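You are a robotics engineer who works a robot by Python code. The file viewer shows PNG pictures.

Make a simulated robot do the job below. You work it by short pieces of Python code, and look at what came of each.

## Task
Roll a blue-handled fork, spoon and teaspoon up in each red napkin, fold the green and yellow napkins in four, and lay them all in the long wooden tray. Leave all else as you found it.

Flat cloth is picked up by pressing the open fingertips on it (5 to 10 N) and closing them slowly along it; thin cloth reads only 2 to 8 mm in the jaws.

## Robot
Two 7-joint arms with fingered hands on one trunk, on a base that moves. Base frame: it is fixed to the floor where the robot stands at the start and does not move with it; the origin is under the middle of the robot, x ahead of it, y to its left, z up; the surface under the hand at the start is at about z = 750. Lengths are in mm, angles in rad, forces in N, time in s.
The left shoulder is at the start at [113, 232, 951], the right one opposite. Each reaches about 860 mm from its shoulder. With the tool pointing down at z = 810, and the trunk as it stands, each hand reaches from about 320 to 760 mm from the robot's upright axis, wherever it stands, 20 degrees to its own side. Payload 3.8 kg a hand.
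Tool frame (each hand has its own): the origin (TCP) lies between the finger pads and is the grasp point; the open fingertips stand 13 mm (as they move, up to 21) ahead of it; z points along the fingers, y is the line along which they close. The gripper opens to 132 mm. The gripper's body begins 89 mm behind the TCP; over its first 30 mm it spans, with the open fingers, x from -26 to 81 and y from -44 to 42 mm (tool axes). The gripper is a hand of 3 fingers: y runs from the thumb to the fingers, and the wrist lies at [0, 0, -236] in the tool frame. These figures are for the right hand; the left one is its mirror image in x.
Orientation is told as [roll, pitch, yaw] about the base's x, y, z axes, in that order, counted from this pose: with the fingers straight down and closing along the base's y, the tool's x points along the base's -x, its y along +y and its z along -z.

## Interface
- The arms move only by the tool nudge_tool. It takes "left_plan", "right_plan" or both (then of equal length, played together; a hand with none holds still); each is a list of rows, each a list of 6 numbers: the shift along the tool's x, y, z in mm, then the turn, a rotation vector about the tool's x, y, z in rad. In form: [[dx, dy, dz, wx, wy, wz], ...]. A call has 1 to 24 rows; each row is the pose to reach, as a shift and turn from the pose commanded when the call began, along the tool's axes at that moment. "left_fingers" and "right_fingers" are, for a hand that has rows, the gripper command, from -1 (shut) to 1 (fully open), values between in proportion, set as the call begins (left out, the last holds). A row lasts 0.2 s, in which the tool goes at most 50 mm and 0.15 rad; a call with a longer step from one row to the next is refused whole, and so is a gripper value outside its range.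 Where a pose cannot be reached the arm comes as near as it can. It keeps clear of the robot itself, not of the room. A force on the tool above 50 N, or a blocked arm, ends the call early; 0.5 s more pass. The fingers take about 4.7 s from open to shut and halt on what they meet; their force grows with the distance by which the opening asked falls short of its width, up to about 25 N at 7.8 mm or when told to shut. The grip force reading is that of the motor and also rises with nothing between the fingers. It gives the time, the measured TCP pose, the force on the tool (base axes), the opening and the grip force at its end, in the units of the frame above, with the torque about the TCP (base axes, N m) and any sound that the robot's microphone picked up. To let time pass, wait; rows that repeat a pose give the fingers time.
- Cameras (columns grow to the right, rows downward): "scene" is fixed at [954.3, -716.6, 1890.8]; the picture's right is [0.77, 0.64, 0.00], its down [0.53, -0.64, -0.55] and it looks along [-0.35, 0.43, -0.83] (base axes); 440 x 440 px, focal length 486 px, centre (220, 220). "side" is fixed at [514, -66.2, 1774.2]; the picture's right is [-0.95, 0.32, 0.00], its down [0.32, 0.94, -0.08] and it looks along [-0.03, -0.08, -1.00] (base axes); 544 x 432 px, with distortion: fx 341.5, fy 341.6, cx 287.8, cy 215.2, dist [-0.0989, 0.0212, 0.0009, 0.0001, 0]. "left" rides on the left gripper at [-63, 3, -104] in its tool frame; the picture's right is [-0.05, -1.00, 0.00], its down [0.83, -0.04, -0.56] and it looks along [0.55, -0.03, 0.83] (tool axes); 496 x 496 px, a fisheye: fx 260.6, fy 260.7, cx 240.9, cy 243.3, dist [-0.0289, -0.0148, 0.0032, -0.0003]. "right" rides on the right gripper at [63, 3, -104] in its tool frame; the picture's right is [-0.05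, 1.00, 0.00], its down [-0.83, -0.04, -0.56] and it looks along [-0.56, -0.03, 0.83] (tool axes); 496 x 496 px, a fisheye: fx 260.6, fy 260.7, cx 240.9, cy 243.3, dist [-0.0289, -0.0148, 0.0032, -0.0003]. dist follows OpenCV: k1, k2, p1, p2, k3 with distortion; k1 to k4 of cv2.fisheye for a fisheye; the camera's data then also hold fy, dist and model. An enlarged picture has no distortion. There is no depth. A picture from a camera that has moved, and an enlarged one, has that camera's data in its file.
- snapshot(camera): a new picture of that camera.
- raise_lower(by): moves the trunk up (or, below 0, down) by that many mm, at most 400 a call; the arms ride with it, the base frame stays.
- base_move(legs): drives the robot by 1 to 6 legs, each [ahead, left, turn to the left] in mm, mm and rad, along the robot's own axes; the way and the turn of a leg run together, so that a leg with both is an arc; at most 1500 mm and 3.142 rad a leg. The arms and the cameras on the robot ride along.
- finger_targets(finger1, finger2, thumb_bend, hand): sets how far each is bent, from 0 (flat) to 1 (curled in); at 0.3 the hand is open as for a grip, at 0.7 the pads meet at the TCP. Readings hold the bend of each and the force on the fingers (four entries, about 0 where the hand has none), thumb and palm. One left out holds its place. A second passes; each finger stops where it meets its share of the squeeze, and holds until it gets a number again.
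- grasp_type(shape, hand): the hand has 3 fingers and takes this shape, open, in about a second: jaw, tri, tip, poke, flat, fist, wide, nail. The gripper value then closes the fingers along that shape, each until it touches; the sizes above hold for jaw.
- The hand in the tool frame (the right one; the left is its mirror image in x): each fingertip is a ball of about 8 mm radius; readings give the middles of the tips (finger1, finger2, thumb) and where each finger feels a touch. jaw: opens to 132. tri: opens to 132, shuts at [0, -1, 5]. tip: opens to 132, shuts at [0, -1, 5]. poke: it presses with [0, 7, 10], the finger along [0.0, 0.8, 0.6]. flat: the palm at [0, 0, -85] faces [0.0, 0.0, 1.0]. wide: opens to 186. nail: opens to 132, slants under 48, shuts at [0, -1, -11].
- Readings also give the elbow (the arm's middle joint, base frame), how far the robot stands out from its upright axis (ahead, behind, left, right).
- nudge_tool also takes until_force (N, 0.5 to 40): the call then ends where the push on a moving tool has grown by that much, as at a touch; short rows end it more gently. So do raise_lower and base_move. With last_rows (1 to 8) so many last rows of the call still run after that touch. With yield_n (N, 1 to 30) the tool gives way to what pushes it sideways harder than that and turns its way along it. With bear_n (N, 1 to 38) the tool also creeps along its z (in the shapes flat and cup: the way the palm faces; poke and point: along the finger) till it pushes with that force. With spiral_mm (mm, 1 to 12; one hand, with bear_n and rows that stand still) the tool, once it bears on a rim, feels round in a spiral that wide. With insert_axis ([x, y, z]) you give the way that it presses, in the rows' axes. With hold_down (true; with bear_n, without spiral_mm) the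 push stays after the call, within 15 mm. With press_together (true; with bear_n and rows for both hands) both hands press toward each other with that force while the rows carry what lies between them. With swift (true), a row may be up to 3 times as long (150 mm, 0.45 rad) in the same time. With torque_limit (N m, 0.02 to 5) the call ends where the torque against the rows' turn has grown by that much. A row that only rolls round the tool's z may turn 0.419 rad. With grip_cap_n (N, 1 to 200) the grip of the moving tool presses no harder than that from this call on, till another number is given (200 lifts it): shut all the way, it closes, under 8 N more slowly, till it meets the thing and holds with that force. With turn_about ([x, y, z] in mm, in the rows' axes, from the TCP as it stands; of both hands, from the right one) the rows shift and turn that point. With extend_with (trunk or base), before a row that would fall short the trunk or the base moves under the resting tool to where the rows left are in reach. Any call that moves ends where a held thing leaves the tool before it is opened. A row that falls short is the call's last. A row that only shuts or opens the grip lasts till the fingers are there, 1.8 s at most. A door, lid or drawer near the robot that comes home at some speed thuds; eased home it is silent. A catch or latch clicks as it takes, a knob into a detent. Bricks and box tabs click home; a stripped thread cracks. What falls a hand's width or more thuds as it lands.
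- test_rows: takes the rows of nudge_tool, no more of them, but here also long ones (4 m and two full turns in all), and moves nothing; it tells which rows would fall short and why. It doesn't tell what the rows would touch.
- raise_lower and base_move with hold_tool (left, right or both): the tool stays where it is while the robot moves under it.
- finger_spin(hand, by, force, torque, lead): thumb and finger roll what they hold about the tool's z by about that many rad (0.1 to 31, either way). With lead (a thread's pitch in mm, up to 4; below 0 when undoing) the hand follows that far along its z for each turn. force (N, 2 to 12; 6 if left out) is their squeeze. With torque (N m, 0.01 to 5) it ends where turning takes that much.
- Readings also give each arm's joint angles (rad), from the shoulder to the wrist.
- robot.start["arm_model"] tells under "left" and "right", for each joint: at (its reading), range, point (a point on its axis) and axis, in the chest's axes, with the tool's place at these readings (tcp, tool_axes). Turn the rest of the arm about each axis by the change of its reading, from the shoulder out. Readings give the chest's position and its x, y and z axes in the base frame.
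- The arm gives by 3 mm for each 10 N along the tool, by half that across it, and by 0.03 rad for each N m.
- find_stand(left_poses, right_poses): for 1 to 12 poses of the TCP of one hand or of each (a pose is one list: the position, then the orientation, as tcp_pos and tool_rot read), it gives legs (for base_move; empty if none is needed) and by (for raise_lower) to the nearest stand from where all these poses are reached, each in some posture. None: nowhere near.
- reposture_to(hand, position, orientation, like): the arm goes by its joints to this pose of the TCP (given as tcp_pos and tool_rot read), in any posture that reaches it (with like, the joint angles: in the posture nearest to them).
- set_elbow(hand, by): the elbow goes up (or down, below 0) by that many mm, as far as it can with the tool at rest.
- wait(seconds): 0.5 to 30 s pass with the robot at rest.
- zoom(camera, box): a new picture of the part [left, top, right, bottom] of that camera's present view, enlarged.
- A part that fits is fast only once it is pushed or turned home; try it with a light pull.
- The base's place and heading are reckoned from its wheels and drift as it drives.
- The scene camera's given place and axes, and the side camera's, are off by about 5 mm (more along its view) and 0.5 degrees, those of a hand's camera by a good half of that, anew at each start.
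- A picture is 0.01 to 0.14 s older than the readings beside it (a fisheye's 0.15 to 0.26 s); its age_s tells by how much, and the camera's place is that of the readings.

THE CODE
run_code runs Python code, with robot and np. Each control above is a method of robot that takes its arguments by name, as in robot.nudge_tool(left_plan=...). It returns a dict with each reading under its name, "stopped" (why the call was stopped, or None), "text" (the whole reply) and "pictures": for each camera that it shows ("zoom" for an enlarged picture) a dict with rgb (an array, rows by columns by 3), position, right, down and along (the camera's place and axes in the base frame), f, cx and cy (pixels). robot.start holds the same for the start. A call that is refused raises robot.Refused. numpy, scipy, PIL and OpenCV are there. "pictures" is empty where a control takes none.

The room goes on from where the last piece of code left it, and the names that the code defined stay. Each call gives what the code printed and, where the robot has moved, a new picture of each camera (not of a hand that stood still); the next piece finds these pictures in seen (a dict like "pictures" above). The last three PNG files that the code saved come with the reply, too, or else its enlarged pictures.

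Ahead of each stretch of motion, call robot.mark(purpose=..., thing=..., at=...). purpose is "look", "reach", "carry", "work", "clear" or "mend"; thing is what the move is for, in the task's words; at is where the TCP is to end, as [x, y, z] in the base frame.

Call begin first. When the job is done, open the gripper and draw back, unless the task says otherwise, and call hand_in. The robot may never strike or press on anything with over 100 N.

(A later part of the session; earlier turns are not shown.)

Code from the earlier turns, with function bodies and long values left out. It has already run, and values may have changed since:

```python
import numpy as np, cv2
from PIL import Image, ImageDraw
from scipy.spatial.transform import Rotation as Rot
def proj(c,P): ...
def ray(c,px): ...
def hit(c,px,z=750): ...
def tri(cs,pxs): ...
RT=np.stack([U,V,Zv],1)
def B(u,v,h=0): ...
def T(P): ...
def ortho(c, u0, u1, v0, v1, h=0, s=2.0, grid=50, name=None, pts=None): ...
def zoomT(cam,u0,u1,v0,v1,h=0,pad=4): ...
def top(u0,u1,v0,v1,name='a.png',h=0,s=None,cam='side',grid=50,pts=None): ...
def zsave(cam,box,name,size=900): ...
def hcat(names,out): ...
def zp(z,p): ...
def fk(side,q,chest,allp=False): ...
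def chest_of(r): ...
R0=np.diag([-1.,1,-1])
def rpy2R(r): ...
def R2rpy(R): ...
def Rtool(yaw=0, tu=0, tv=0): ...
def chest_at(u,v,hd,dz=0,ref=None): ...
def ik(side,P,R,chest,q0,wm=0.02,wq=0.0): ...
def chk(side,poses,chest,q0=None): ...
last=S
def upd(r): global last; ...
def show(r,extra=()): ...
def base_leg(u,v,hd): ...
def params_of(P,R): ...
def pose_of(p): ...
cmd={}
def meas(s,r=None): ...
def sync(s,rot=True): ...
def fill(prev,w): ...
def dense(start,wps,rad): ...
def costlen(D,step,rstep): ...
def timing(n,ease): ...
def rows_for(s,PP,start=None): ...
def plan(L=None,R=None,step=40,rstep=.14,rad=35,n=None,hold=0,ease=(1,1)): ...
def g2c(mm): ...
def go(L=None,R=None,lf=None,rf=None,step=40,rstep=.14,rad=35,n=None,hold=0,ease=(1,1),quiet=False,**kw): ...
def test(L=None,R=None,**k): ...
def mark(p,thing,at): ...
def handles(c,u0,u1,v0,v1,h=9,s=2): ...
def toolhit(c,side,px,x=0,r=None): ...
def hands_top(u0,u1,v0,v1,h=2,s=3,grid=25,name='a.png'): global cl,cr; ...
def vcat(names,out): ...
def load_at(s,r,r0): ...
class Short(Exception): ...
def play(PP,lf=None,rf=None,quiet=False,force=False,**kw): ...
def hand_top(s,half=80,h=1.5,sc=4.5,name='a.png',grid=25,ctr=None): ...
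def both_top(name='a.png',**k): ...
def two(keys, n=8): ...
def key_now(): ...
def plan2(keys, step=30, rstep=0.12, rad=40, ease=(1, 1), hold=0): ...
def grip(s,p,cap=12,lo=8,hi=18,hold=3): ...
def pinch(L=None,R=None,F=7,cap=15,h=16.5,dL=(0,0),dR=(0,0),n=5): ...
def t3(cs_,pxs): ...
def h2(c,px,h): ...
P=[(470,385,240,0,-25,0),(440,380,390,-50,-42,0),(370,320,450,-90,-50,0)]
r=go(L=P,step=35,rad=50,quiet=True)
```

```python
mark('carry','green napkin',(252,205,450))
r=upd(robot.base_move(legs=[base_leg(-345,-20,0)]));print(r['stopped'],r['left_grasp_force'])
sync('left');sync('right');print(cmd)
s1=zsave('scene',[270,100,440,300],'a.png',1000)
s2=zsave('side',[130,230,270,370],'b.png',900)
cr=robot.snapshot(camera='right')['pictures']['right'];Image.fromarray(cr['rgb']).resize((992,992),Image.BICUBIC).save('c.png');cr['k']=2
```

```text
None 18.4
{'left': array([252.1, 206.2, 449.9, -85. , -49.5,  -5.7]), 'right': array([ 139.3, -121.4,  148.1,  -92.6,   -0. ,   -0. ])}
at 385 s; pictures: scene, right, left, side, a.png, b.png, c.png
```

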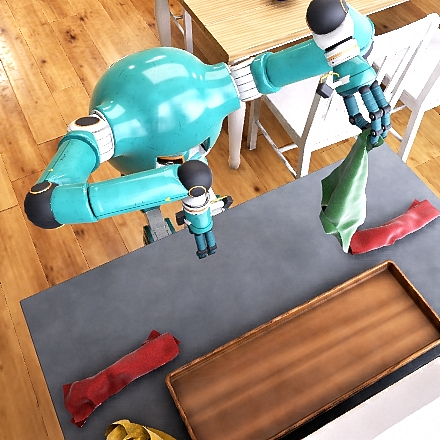

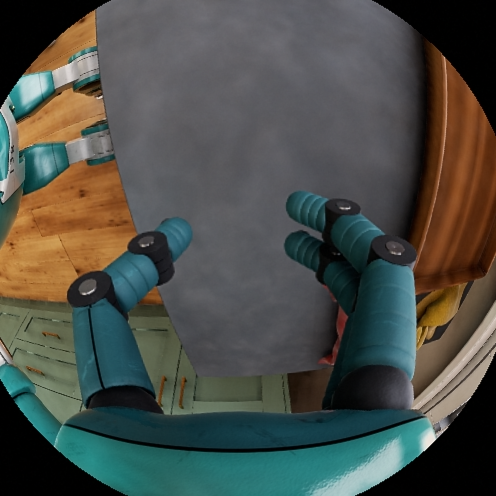

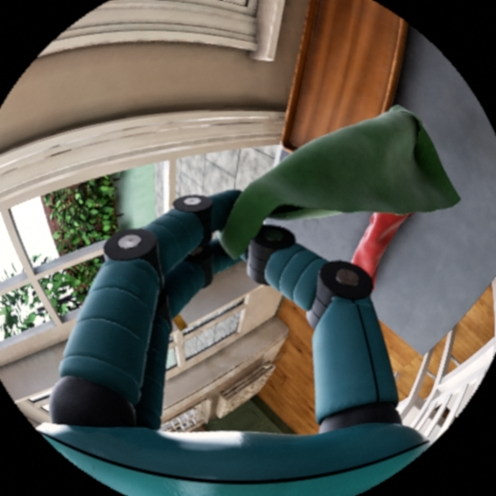

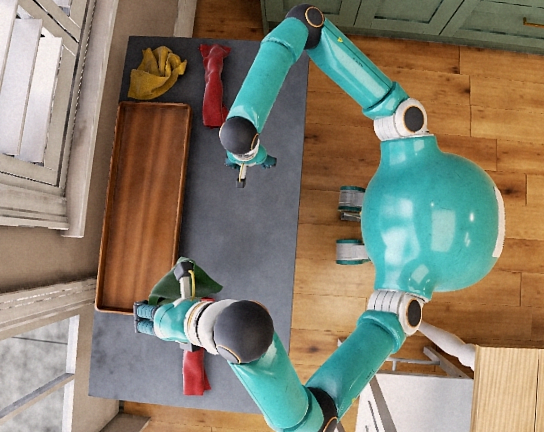

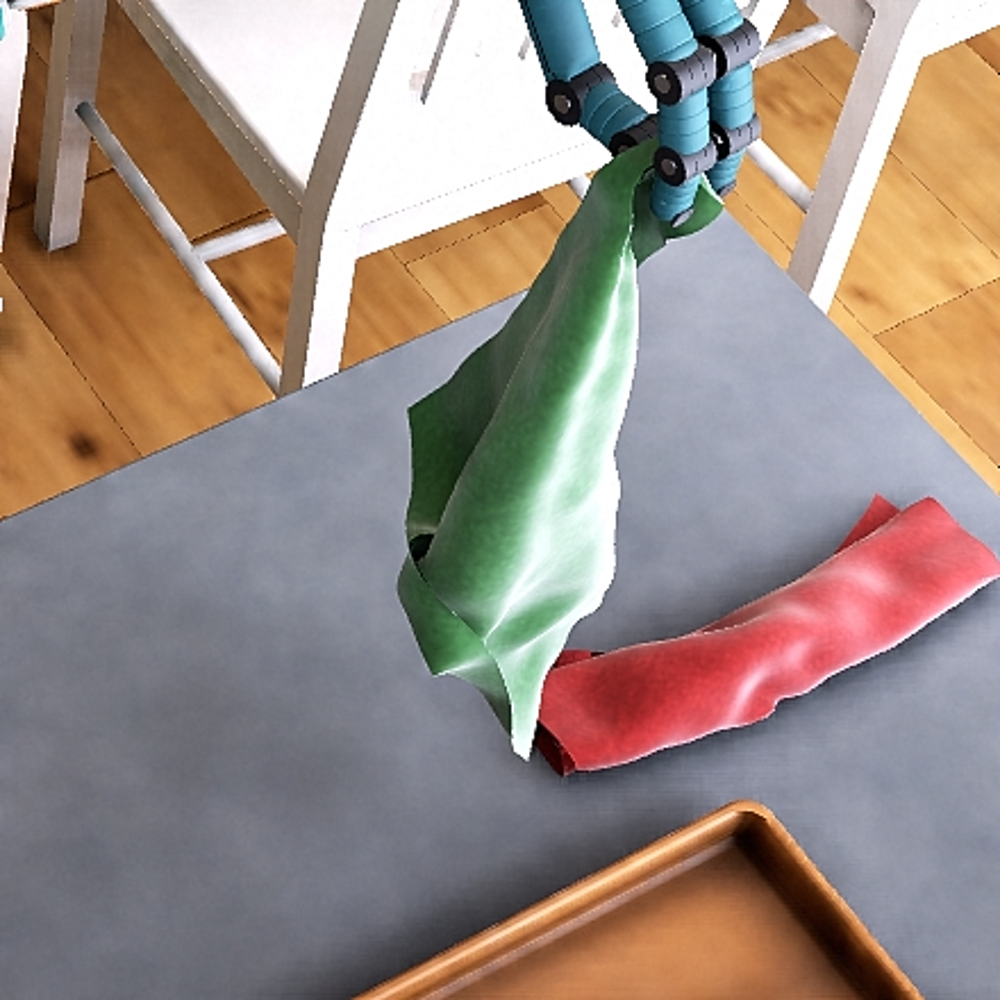

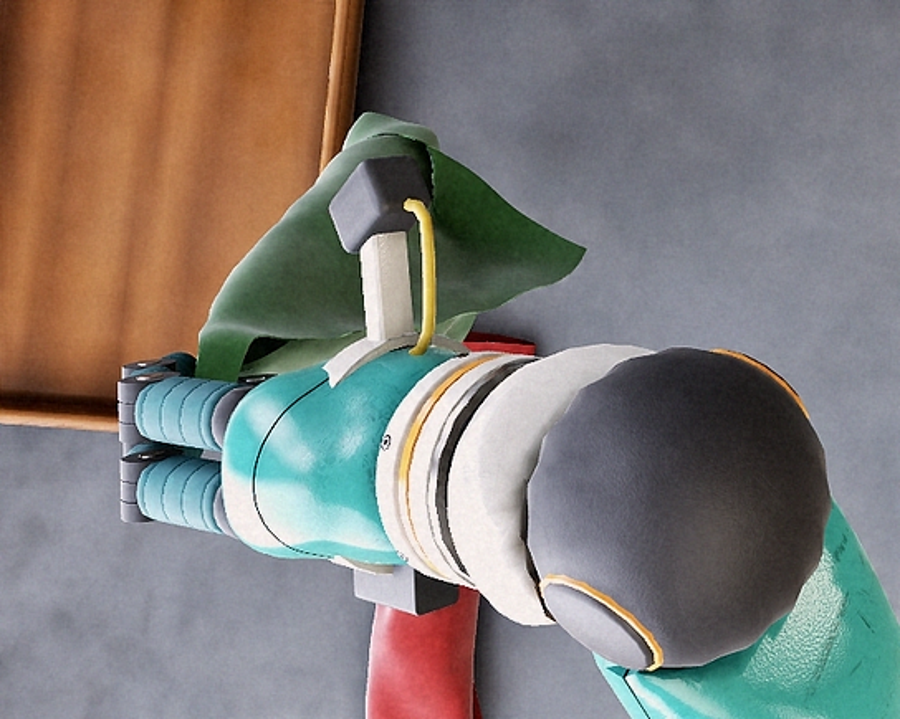

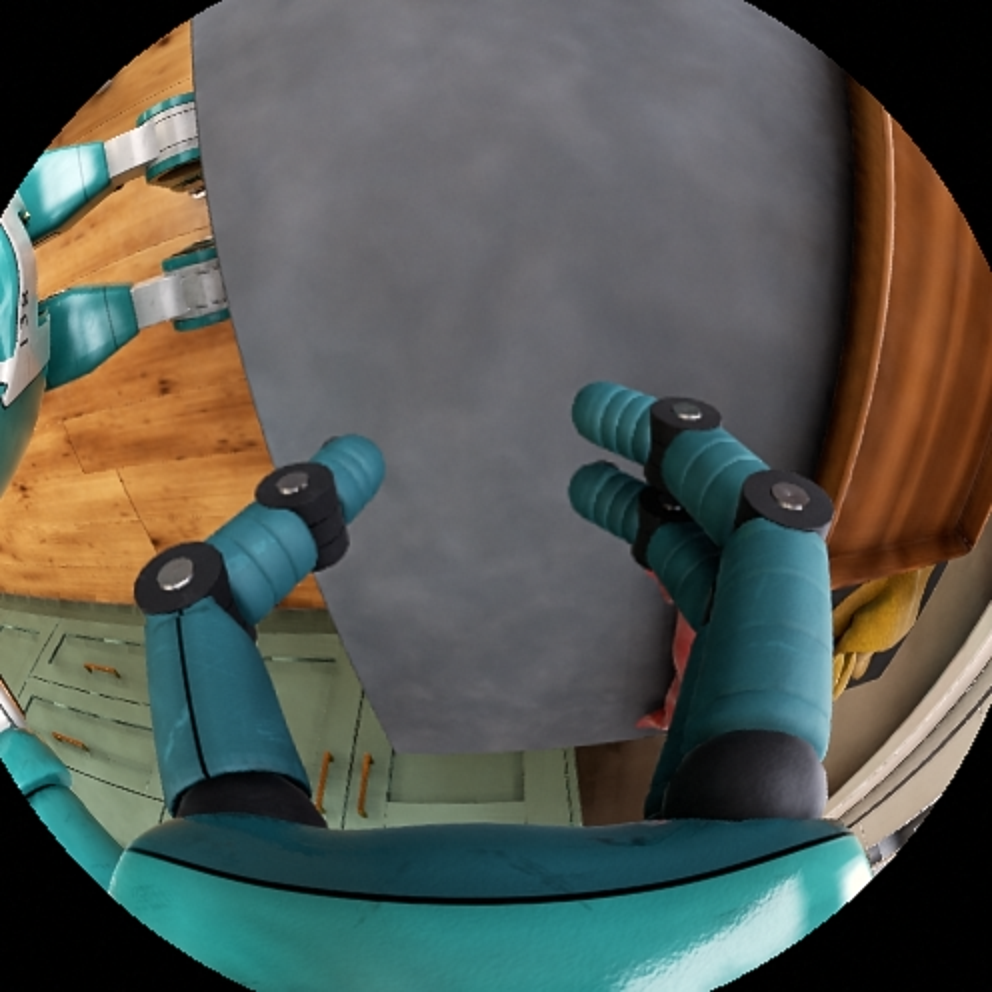

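```python
s3=zsave('left',[310,70,480,240],'a.png',900)
s4=zsave('scene',[350,110,400,160],'b.png',700)
cl=robot.snapshot(camera='left')['pictures']['left']
P,e=t3([s1,s2,cl],[(408,410),(585,250),(460,201)]);print(P,e,np.linalg.norm(P-cmd['left'][:3]))
for px in [(527,758),(435,675),(400,585),(600,605)]:
    print(px,[h2(s1,px,h).tolist() for h in (60,100,140,180)])
print(h2(s2,(365,113),180),h2(s2,(365,113),140))
```

```text
[166.2 175.5 238.9] [ 4.  12.7  9. ] 229.8809700716952
(527, 758) [[282.3, 211.7, 60.0], [297.1, 190.4, 100.0], [311.8, 169.2, 140.0], [326.5, 148.0, 180.0]]
(435, 675) [[219.0, 198.8, 60.0], [236.1, 178.1, 100.0], [253.1, 157.3, 140.0], [270.2, 136.5, 180.0]]
(400, 585) [[163.3, 214.9, 60.0], [182.4, 193.5, 100.0], [201.5, 172.2, 140.0], [220.7, 150.8, 180.0]]
(600, 605) [[223.9, 301.8, 60.0], [240.8, 277.3, 100.0], [257.6, 252.7, 140.0], [274.5, 228.1, 180.0]]
[287.8 110.7 180. ] [300.3 112.7 140. ]
at 388 s; pictures: a.png, b.png
```

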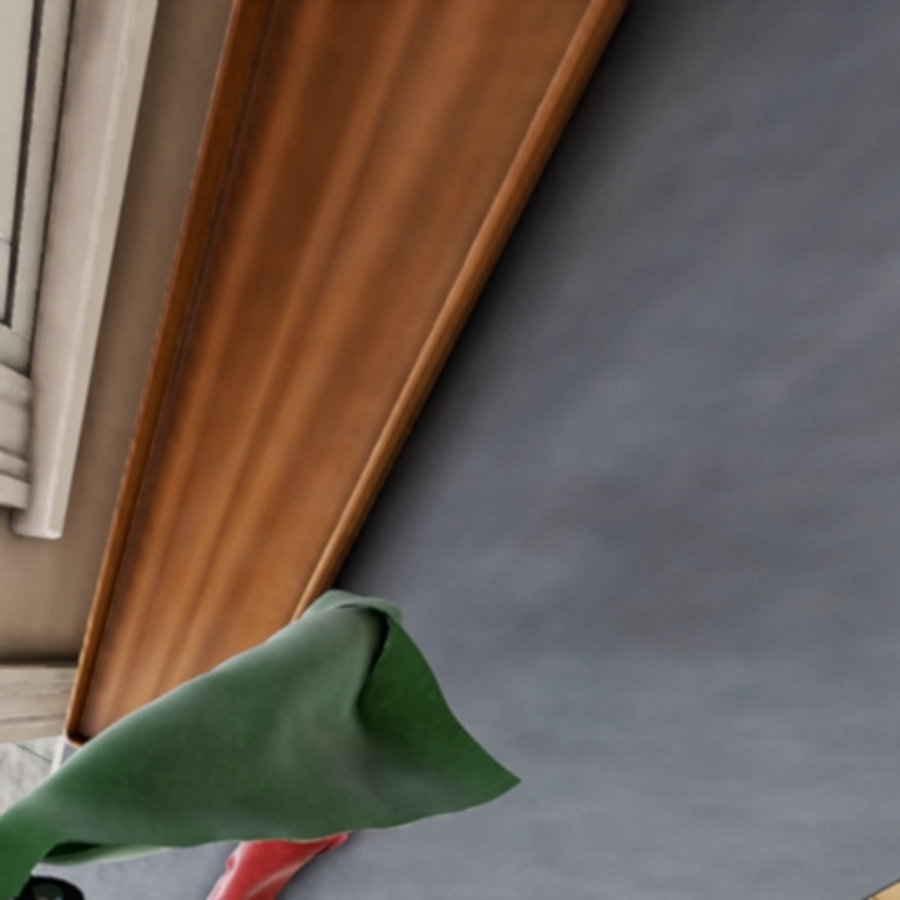

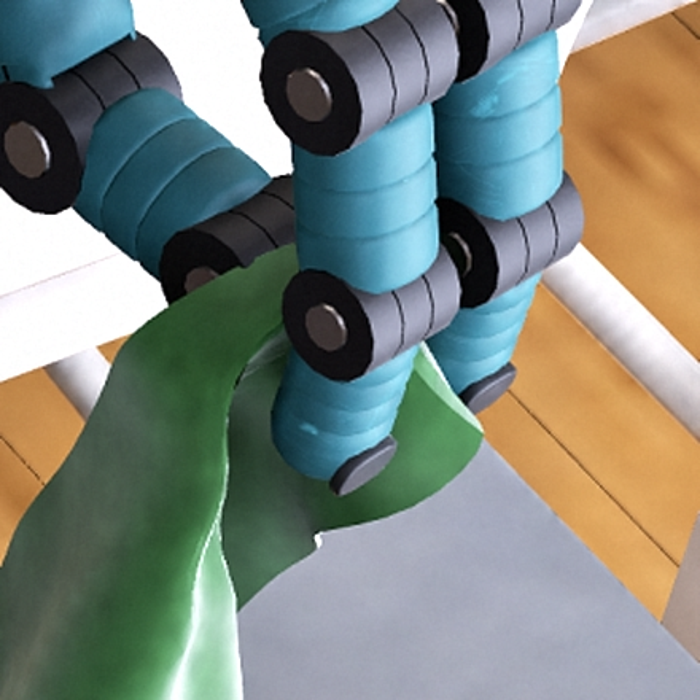

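```python
def ang_of(z,x,side='right'):
    # table-frame tool z and camera-side direction -> (yaw,tu,tv)
    z=np.array(z,float);z/=np.linalg.norm(z);x=np.array(x,float);x-=z*(x@z);x/=np.linalg.norm(x)
    if side=='left': x=-x
    R=np.c_[x,np.cross(z,x),z];M=R@R0.T
    a=Rot.from_matrix(M).as_euler('zxy',degrees=True)
    return np.array([a[0],a[2],-a[1]])
def axes(p): return RT.T@Rtool(*p[3:6])
def turned(p,deg,pos):
    R=Rot.from_euler('z',deg,degrees=True).as_matrix()@axes(p)
    a=Rot.from_matrix(R@R0.T).as_euler('zxy',degrees=True)
    y=a[0]+360*np.round((p[3]+deg-a[0])/360)
    return np.array([*pos,y,a[2],-a[1]])
print(np.round(axes([0,0,0,*ang_of((.9,.1,-.4),(.37,.13,.92))]),2),ang_of((.9,.1,-.4),(.37,.13,.92)))
s1=zsave('scene',[270,100,440,300],'a.png',1000)
s2=zsave('side',[130,230,270,370],'b.png',900)
for deg,pos in((35,(260,100,400)),(45,(260,110,390))):
    L=turned(cmd['left'],deg,pos);Rz=Rot.from_euler('z',deg,degrees=True).as_matrix()
    C=np.array(pos)+Rz@(np.array([166,175,239])-cmd['left'][:3]);z=Rz@np.array([.8,-.45,-.4]);x=Rz@np.array([.37,.13,.92])
    a=ang_of(z,x);a[0]-=360*(a[0]>0);print(L,C,a)
    test(L=[L],R=[(*(C-70*z),*a),(*C,*a)])
```

```text
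[[ 0.4  0.1  0.9]
 [ 0.1 -1.   0.1]
 [ 0.9  0.1 -0.4]] [-172.4  -66.    -5.8]
[260.  100.  400.  -59.2 -41.1 -31.1] [207.4  25.  189.1] [-160.4  -66.4   -5.2]
N 14 left hand would fall short: row 12, 13, 14 (row 12: joint 1, 6 at its end (1 is at the shoulder); short by 5.0 mm and 0.017 rad; another posture of the arm reaches the last pose; with extend_with the robot looks for a place from which the rows are in reach)
left fingertips at the last pose, as now bent (base frame): [[754.0, -138.0, 1149.0], [745.0, -115.0, 1149.0], [745.0, -128.0, 1148.0]]
right fingertips at the last pose, as now bent (base frame): [[671.0, -206.0, 956.0], [660.0, -210.0, 935.0], [675.0, -147.0, 929.0]]
[260.  110.  390.  -49.7 -35.7 -37.3] [221.2  27.  179.1] [-156.3  -65.7  -14.3]
N 14 left hand would fall short: row 10, 11, 12, 13, 14 (row 10: joint 1, 6 at its end (1 is at the shoulder); short by 9.0 mm and 0.07 rad; another posture of the arm reaches the last pose; with extend_with the robot looks for a place from which the rows are in reach)
left fingertips at the last pose, as now bent (base frame): [[759.0, -127.0, 1139.0], [747.0, -106.0, 1139.0], [749.0, -119.0, 1137.0]]
right fingertips at the last pose, as now bent (base frame): [[689.0, -208.0, 946.0], [679.0, -214.0, 925.0], [683.0, -150.0, 919.0]]
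at 388 s; pictures: scene, side, a.png, b.png
```

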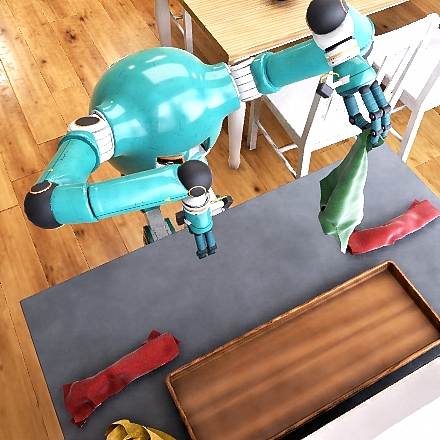

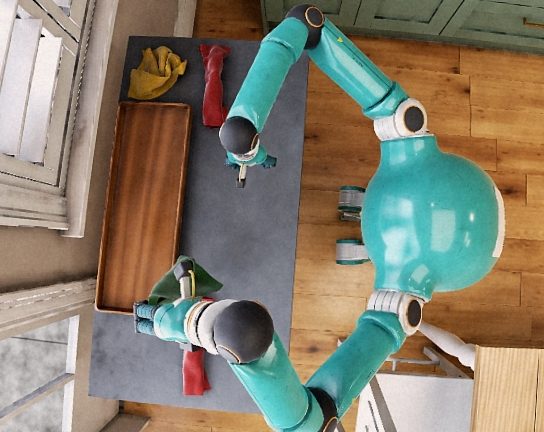

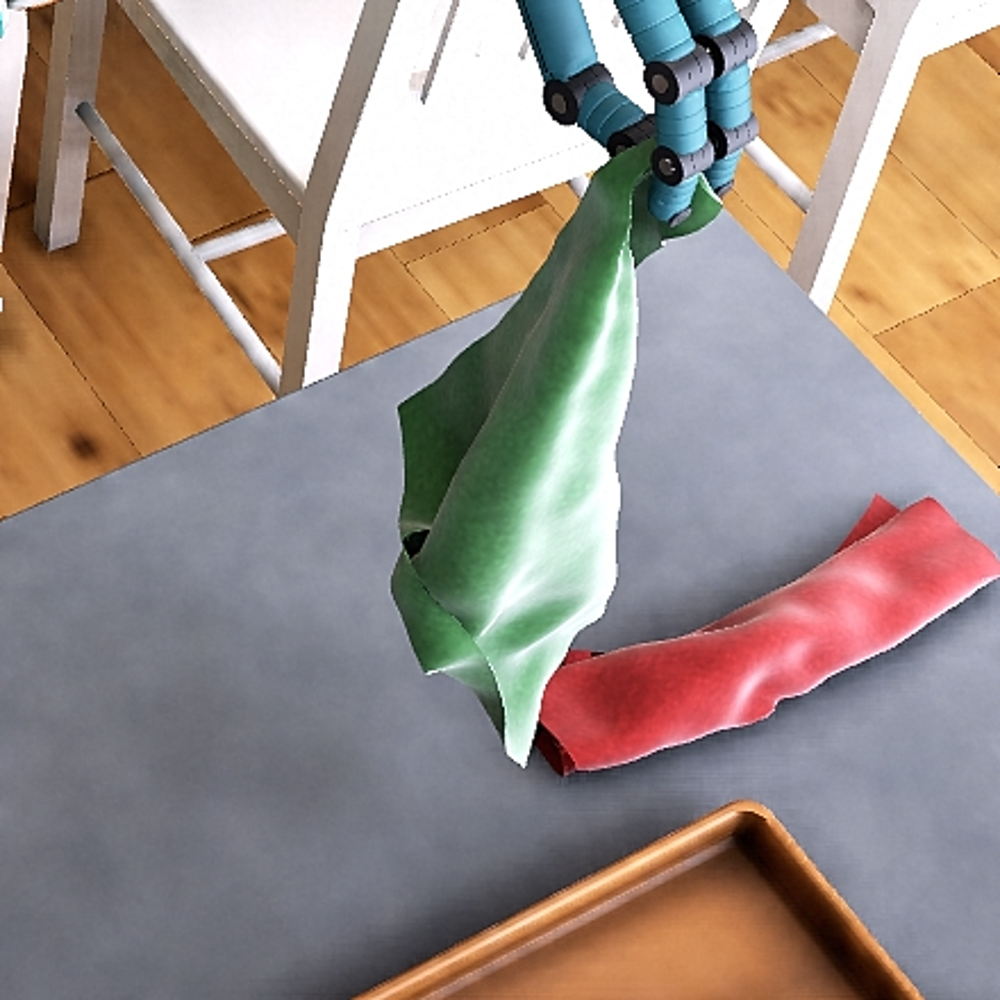

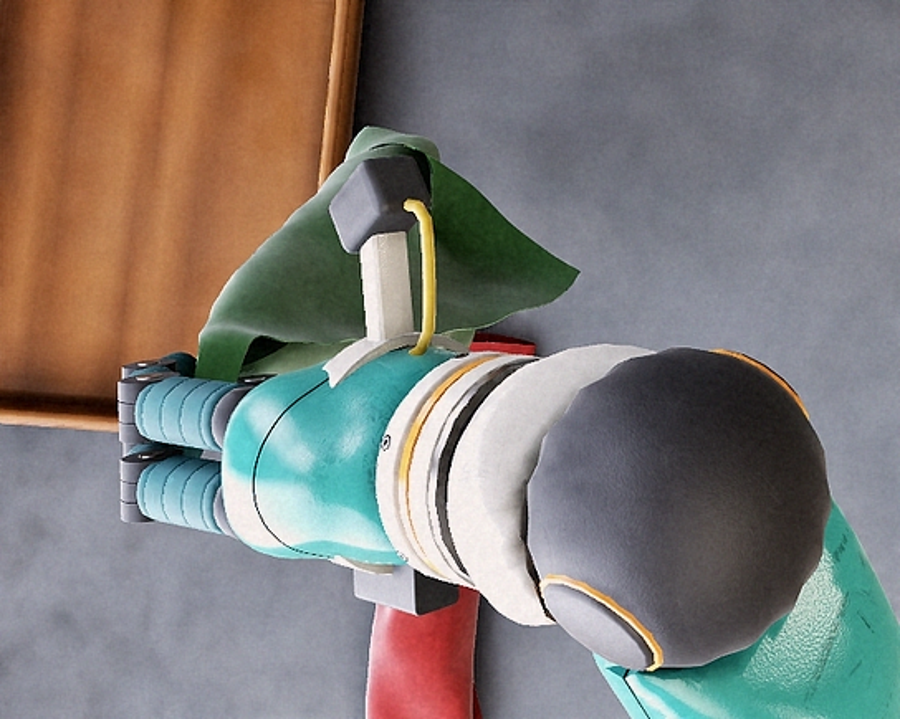

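```python
for deg,pos in((32,(270,110,372)),(26,(270,110,375)),(20,(275,110,375))):
    L=turned(cmd['left'],deg,pos);Rz=Rot.from_euler('z',deg,degrees=True).as_matrix()
    C=np.array(pos)+Rz@(np.array([166,175,239])-cmd['left'][:3]);z=Rz@np.array([.8,-.45,-.4]);x=Rz@np.array([.37,.13,.92])
    a=ang_of(z+[0,.1,-.15],x);a[0]-=360*(a[0]>0);z=axes([0,0,0,*a])[:,2];print(L,C,a)
    try:
        mark('reach','second corner of the green napkin',C)
        r=go(L=[L],R=[(*(C-95*z),*a)],rf=44,step=22,rstep=.11,hold=4,quiet=True);break
    except Short as e: print(e)
print(meas('left'),meas('right'),r['right_joint angles'])
cr=robot.snapshot(camera='right')['pictures']['right'];Image.fromarray(cr['rgb']).resize((992,992),Image.BICUBIC).save('c.png');cr['k']=2
```

```text
[270.  110.  372.  -61.8 -42.4 -29.1] [213.5  37.9 161.1] [-159.7  -59.    -7.6]
[269.6 109.3 372.4 -62.  -42.4 -29.1] [ 134.7   24.2  209.7 -159.1  -58.7   -8.1] [2.417, 0.675, -1.059, 2.257, 0.981, -1.998, 3.018]
at 393 s; pictures: scene, right, left, side, c.png
```

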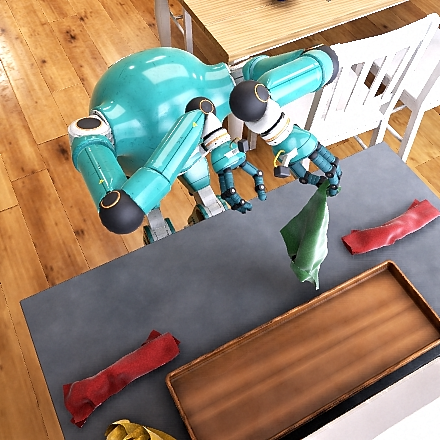

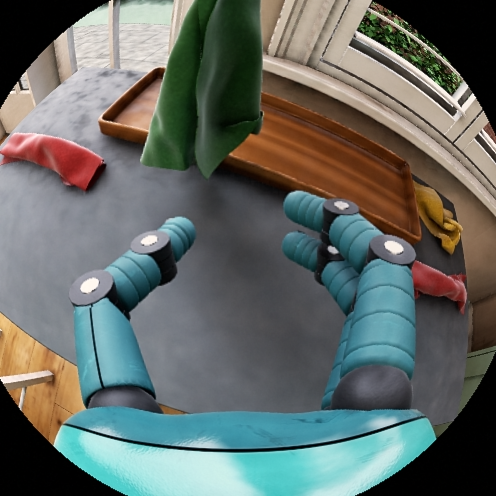

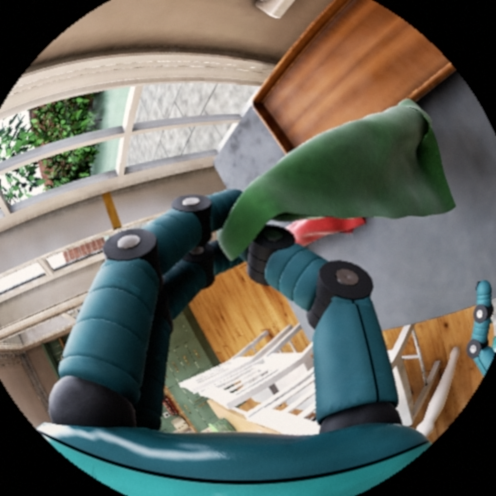

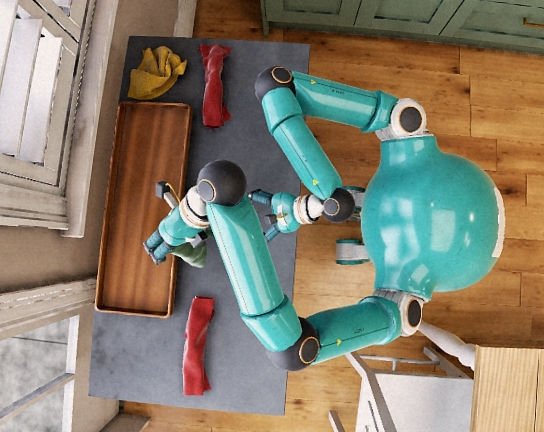

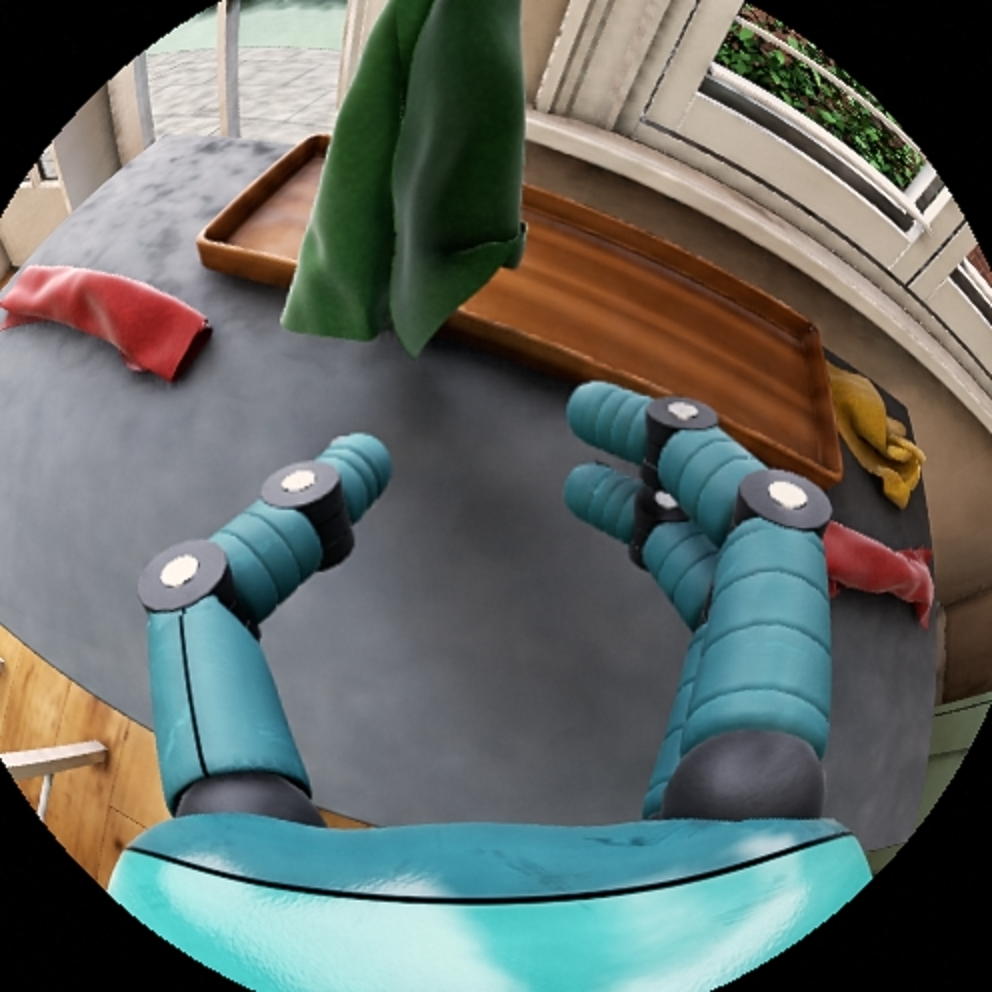

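```python
upd(robot.wait(seconds=1.5))
s1=zsave('scene',[250,175,370,295],'a.png',900)
s5=zsave('right',[120,20,300,200],'b.png',900)
s3=zsave('left',[330,80,480,230],'c.png',800)
```

```text
at 394 s; pictures: scene, side, a.png, b.png, c.png
```

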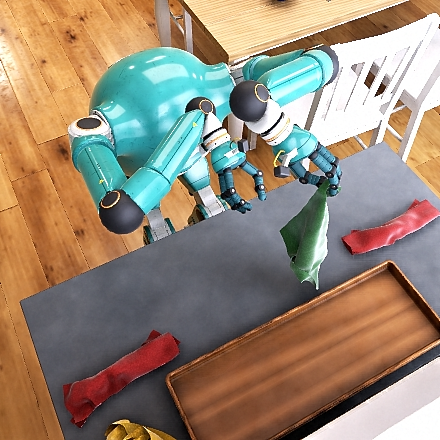

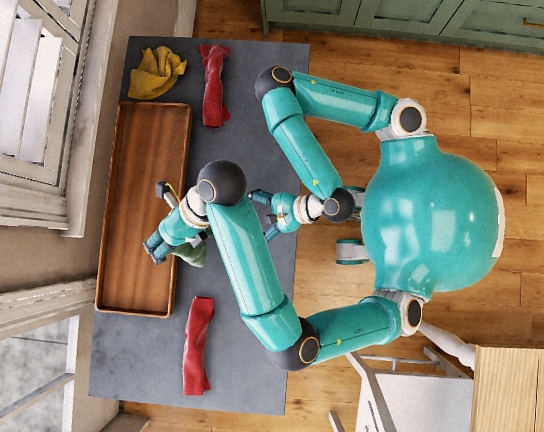

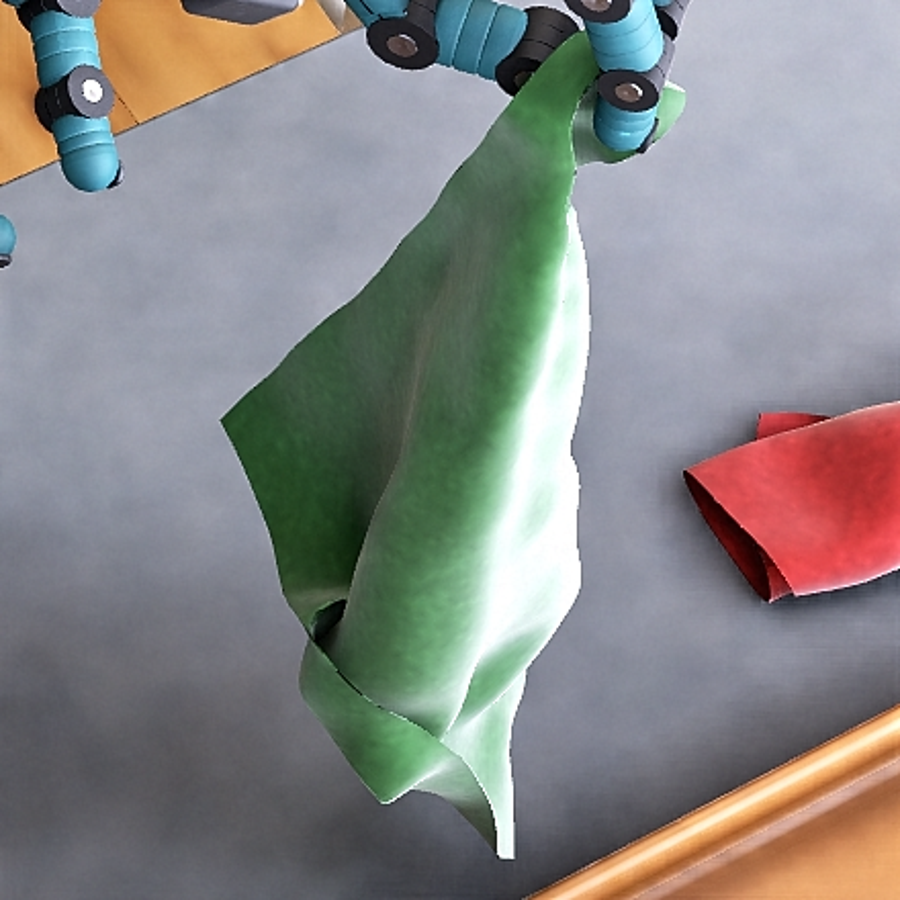

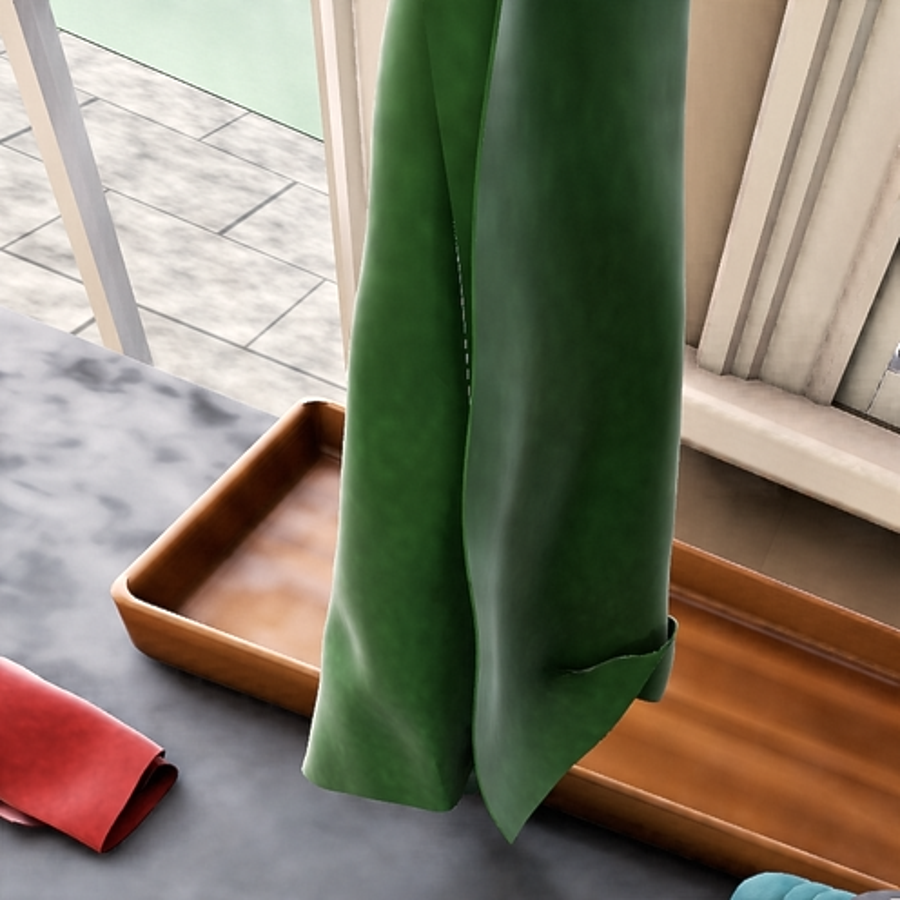

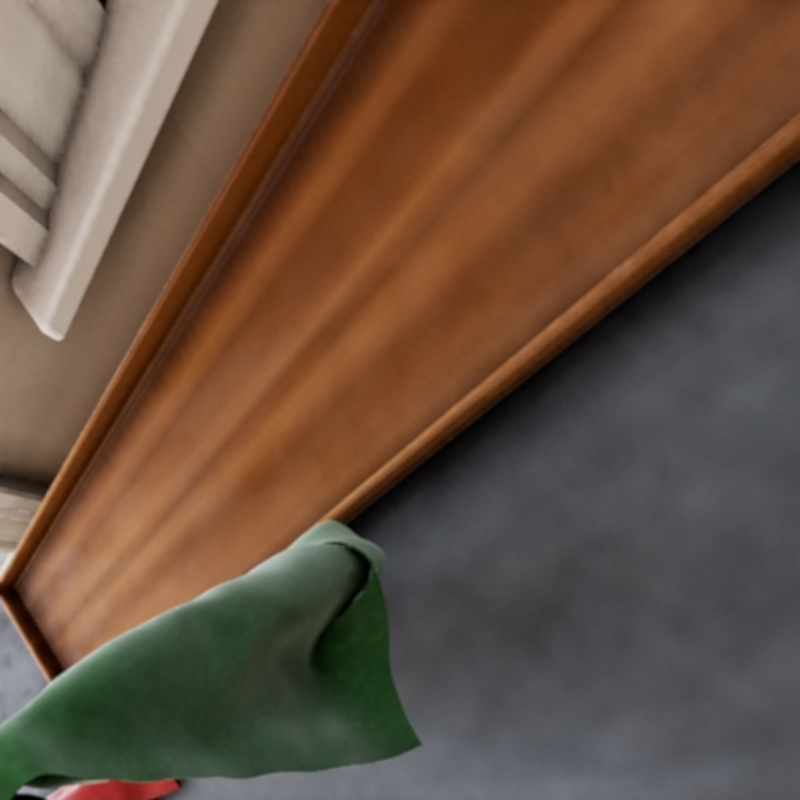

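```python
def edge_dir(cams,tips,others):
    # direction of an edge from the planes it spans in each view
    N=[]
    for c,a,b in zip(cams,tips,others):
        n=np.cross(ray(c,np.array(a)/c.get('k',1)),ray(c,np.array(b)/c.get('k',1)));N.append(n/np.linalg.norm(n))
    w,v=np.linalg.eigh(np.array(N).T@np.array(N));d=v[:,0]
    c=cams[0];P,_=tri(cams,[np.array(p,float)/k.get('k',1) for k,p in zip(cams,tips)])
    s=(ray(c,np.array(others[0])/c.get('k',1))-ray(c,np.array(tips[0])/c.get('k',1)))@d
    return np.round(RT.T@d*np.sign(s),2),np.round(w,4)
cams=[s1,s5,s3];tips=[(220,421),(513,843),(421,743)]
C,e=t3(cams,tips);print(C,e,t3(cams[1:],tips[1:]),t3(cams[:2],tips[:2]))
e2,w=edge_dir(cams,tips,[(290,352),(470,700),(330,768)]);print(e2,w)
e3,w=edge_dir(cams,tips,[(262,510),(575,765),(390,660)]);print(e3,w,e2@e3)
n=np.cross(e3,e2);print('normal',n/np.linalg.norm(n));print(np.round(axes(cmd['right']),2))
```

```text
[200.3  55.5 153.9] [3.5 2.4 4.5] (array([203.5,  56.9, 147.8]), array([1.8, 1.8])) (array([197.3,  55.9, 155.5]), array([1.3, 1.3]))
[0.2 0.4 0.9] [0.  0.9 2.1]
[ 1.  -0.2 -0. ] [0. 0. 3.] 0.0912
normal [-0.1 -0.9  0.4]
[[ 0.4  0.3  0.8]
 [ 0.3 -0.9  0.1]
 [ 0.8  0.2 -0.5]]
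at 394 s; pictures: none, as the robot has not moved
```

```python
a=np.array([-157,-59,-8.]);A=axes([0,0,0,*a]);C=np.array([201.5,56,151.])
G=C+15*A[:,0]+11*A[:,2];print(G)
mark('reach','second corner of the green napkin',G)
r=go(R=[(*(G-45*A[:,2]),*a),(*G,*a)],step=14,rad=15,quiet=True)
print(meas('right'))
s5=zsave('right',[150,110,340,300],'b.png',900)
s1=zsave('scene',[250,195,330,275],'a.png',800)
```

```text
[217.2  63.3 157.6]
[ 219.1   62.3  158.  -156.6  -58.7   -8.4]
at 396 s; pictures: scene, right, side, b.png, a.png
```

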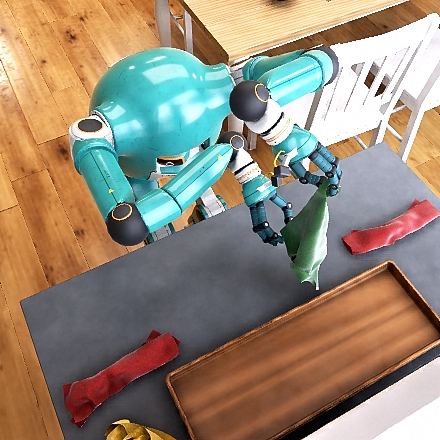

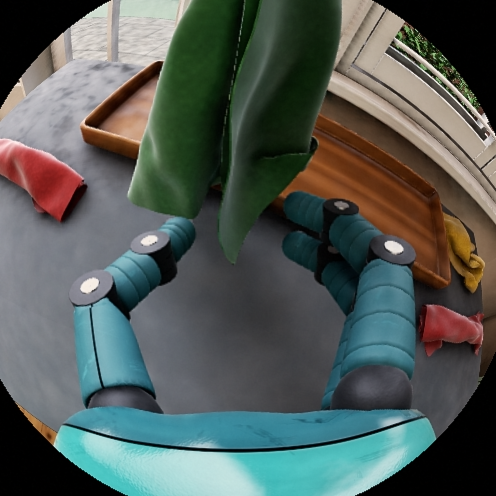

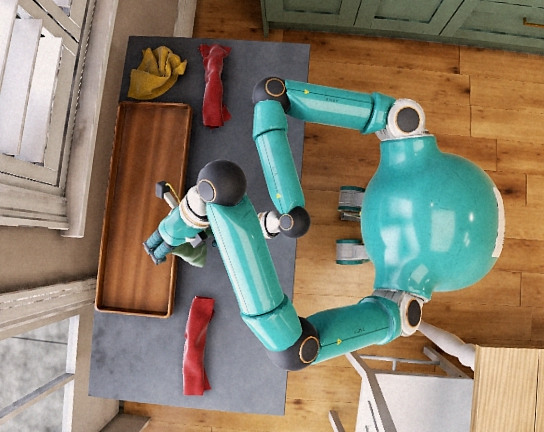

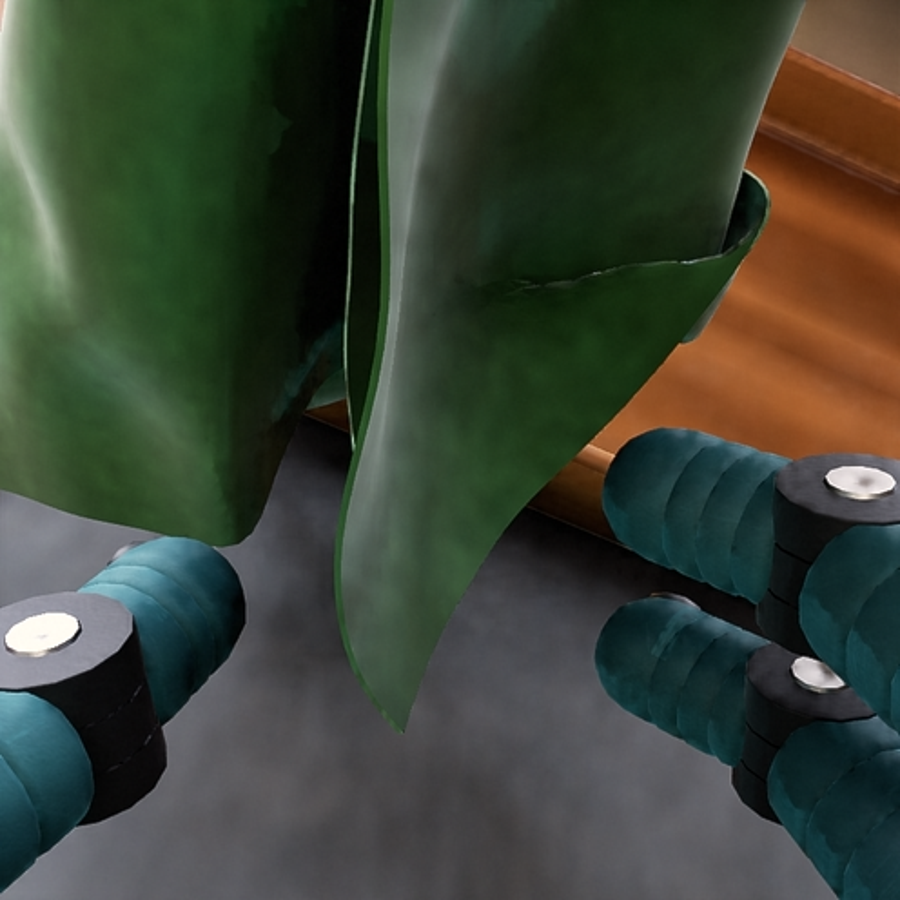

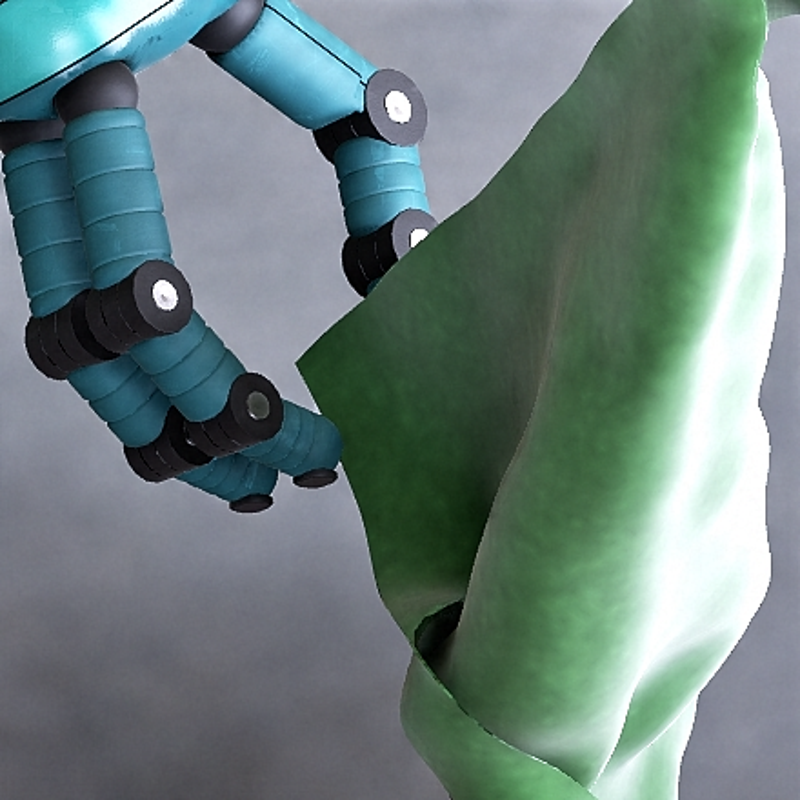

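```python
def in_tool(s,P):
    m=meas(s);return np.round(axes(m).T@(np.array(P)-m[:3]),1)
P,e=t3([s1,s5],[(296,362),(403,735)]);print(P,e,in_tool('right',P))
P2,e=t3([s1,s5],[(383,600),(690,335)]);print(P2,e,in_tool('right',P2))
F,e=t3([s1,s5],[(318,440),(655,480)]);print('finger',in_tool('right',F),e)
```

```text
[200.3  56.2 158.5] [2.6 2.6] [-10.   -0.4 -17. ]
[266.9  38.  163. ] [2.7 2.7] [15.  38.7 34.3]
finger [12.1 27.4 -3.6] [2.7 2.7]
at 396 s; pictures: none, as the robot has not moved
```

```python
G2=cmd['right'][:3]+10*A[:,0]+1*A[:,2]
r=go(R=[(*G2,*a)],n=3,hold=6,rf=0,grip_cap_n=18,quiet=True)
print(meas('right'),r['right_opening'],r['right_grasp_force'],r['right_fingertips'])
s5=zsave('right',[150,110,340,300],'b.png',800)
s1=zsave('scene',[250,195,330,275],'a.png',800)
```

```text
[ 224.1   67.1  164.8 -156.6  -58.6   -8.4] 0.0 0.1 [[11.8, 7.0, 5.6], [-12.6, 3.5, 7.1], [-0.5, -8.3, 5.8]]
at 399 s; pictures: scene, right, side, b.png, a.png
```

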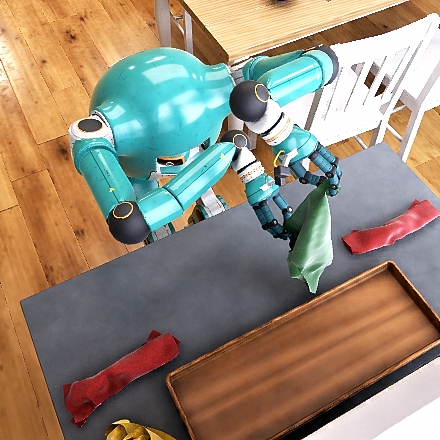

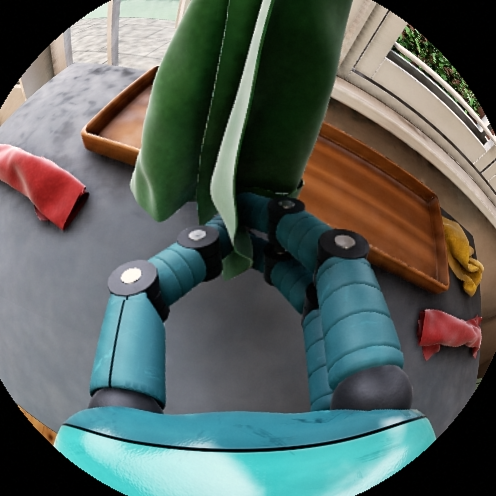

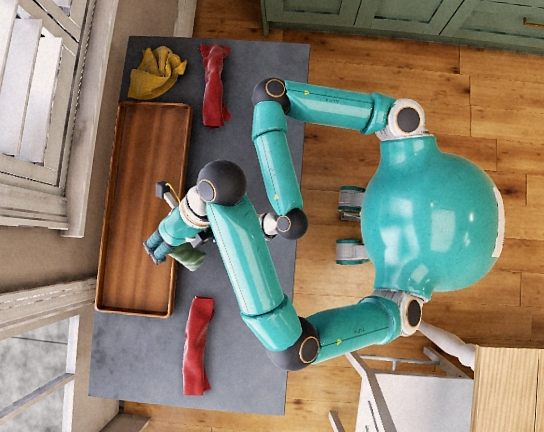

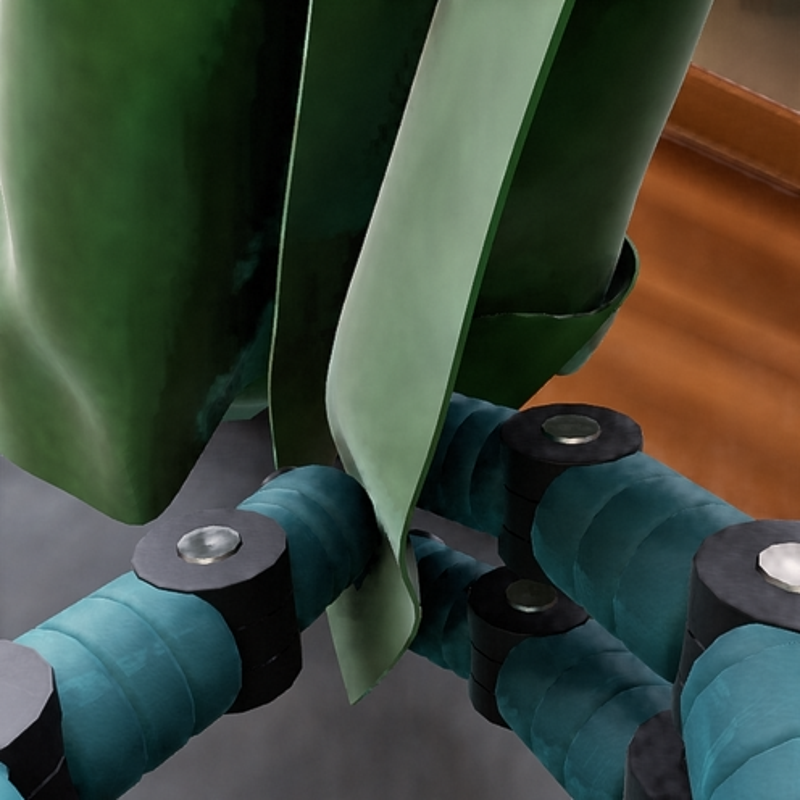

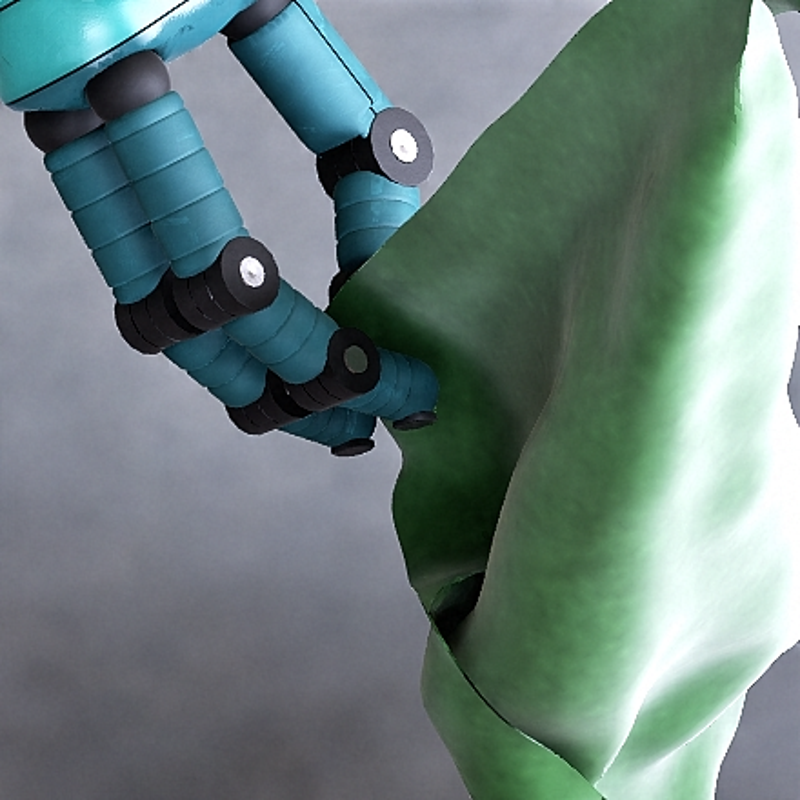

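```python
r=go(R=[cmd['right']],hold=3,rf=0,grip_cap_n=18,quiet=True)
print(meas('right'),r['right_opening'],r['right_grasp_force'],r['right_fingertips'])
print({k:r[k] for k in r if k.startswith('right') and ('bend' in k or 'touch' in k or 'finger' in k)})
print({k:last[k] for k in last if k.startswith('left') and ('bend' in k or 'touch' in k or 'finger' in k)})
s5=zsave('right',[190,150,300,260],'b.png',800)
```

```text
[ 224.    67.1  164.8 -156.6  -58.6   -8.4] 0.0 18.2 [[11.5, 3.7, 5.0], [-11.6, 2.6, 5.7], [-0.4, -6.5, 5.8]]
{'right_bend': [0.71, 0.72, 0.7], 'right_finger forces': [0.1, 0.0, 0.0, 0.0, 0.0, 0.0], 'right_fingertips': [[11.5, 3.7, 5.0], [-11.6, 2.6, 5.7], [-0.4, -6.5, 5.8]]}
{'left_bend': [0.71, 0.72, 0.7], 'left_finger forces': [0.1, 0.0, 0.0, 0.1, 0.0, 0.0], 'left_fingertips': [[-12.5, 3.2, 7.1], [12.5, 2.5, 5.3], [0.2, -0.2, 2.9]]}
at 402 s; pictures: scene, side, b.png
```

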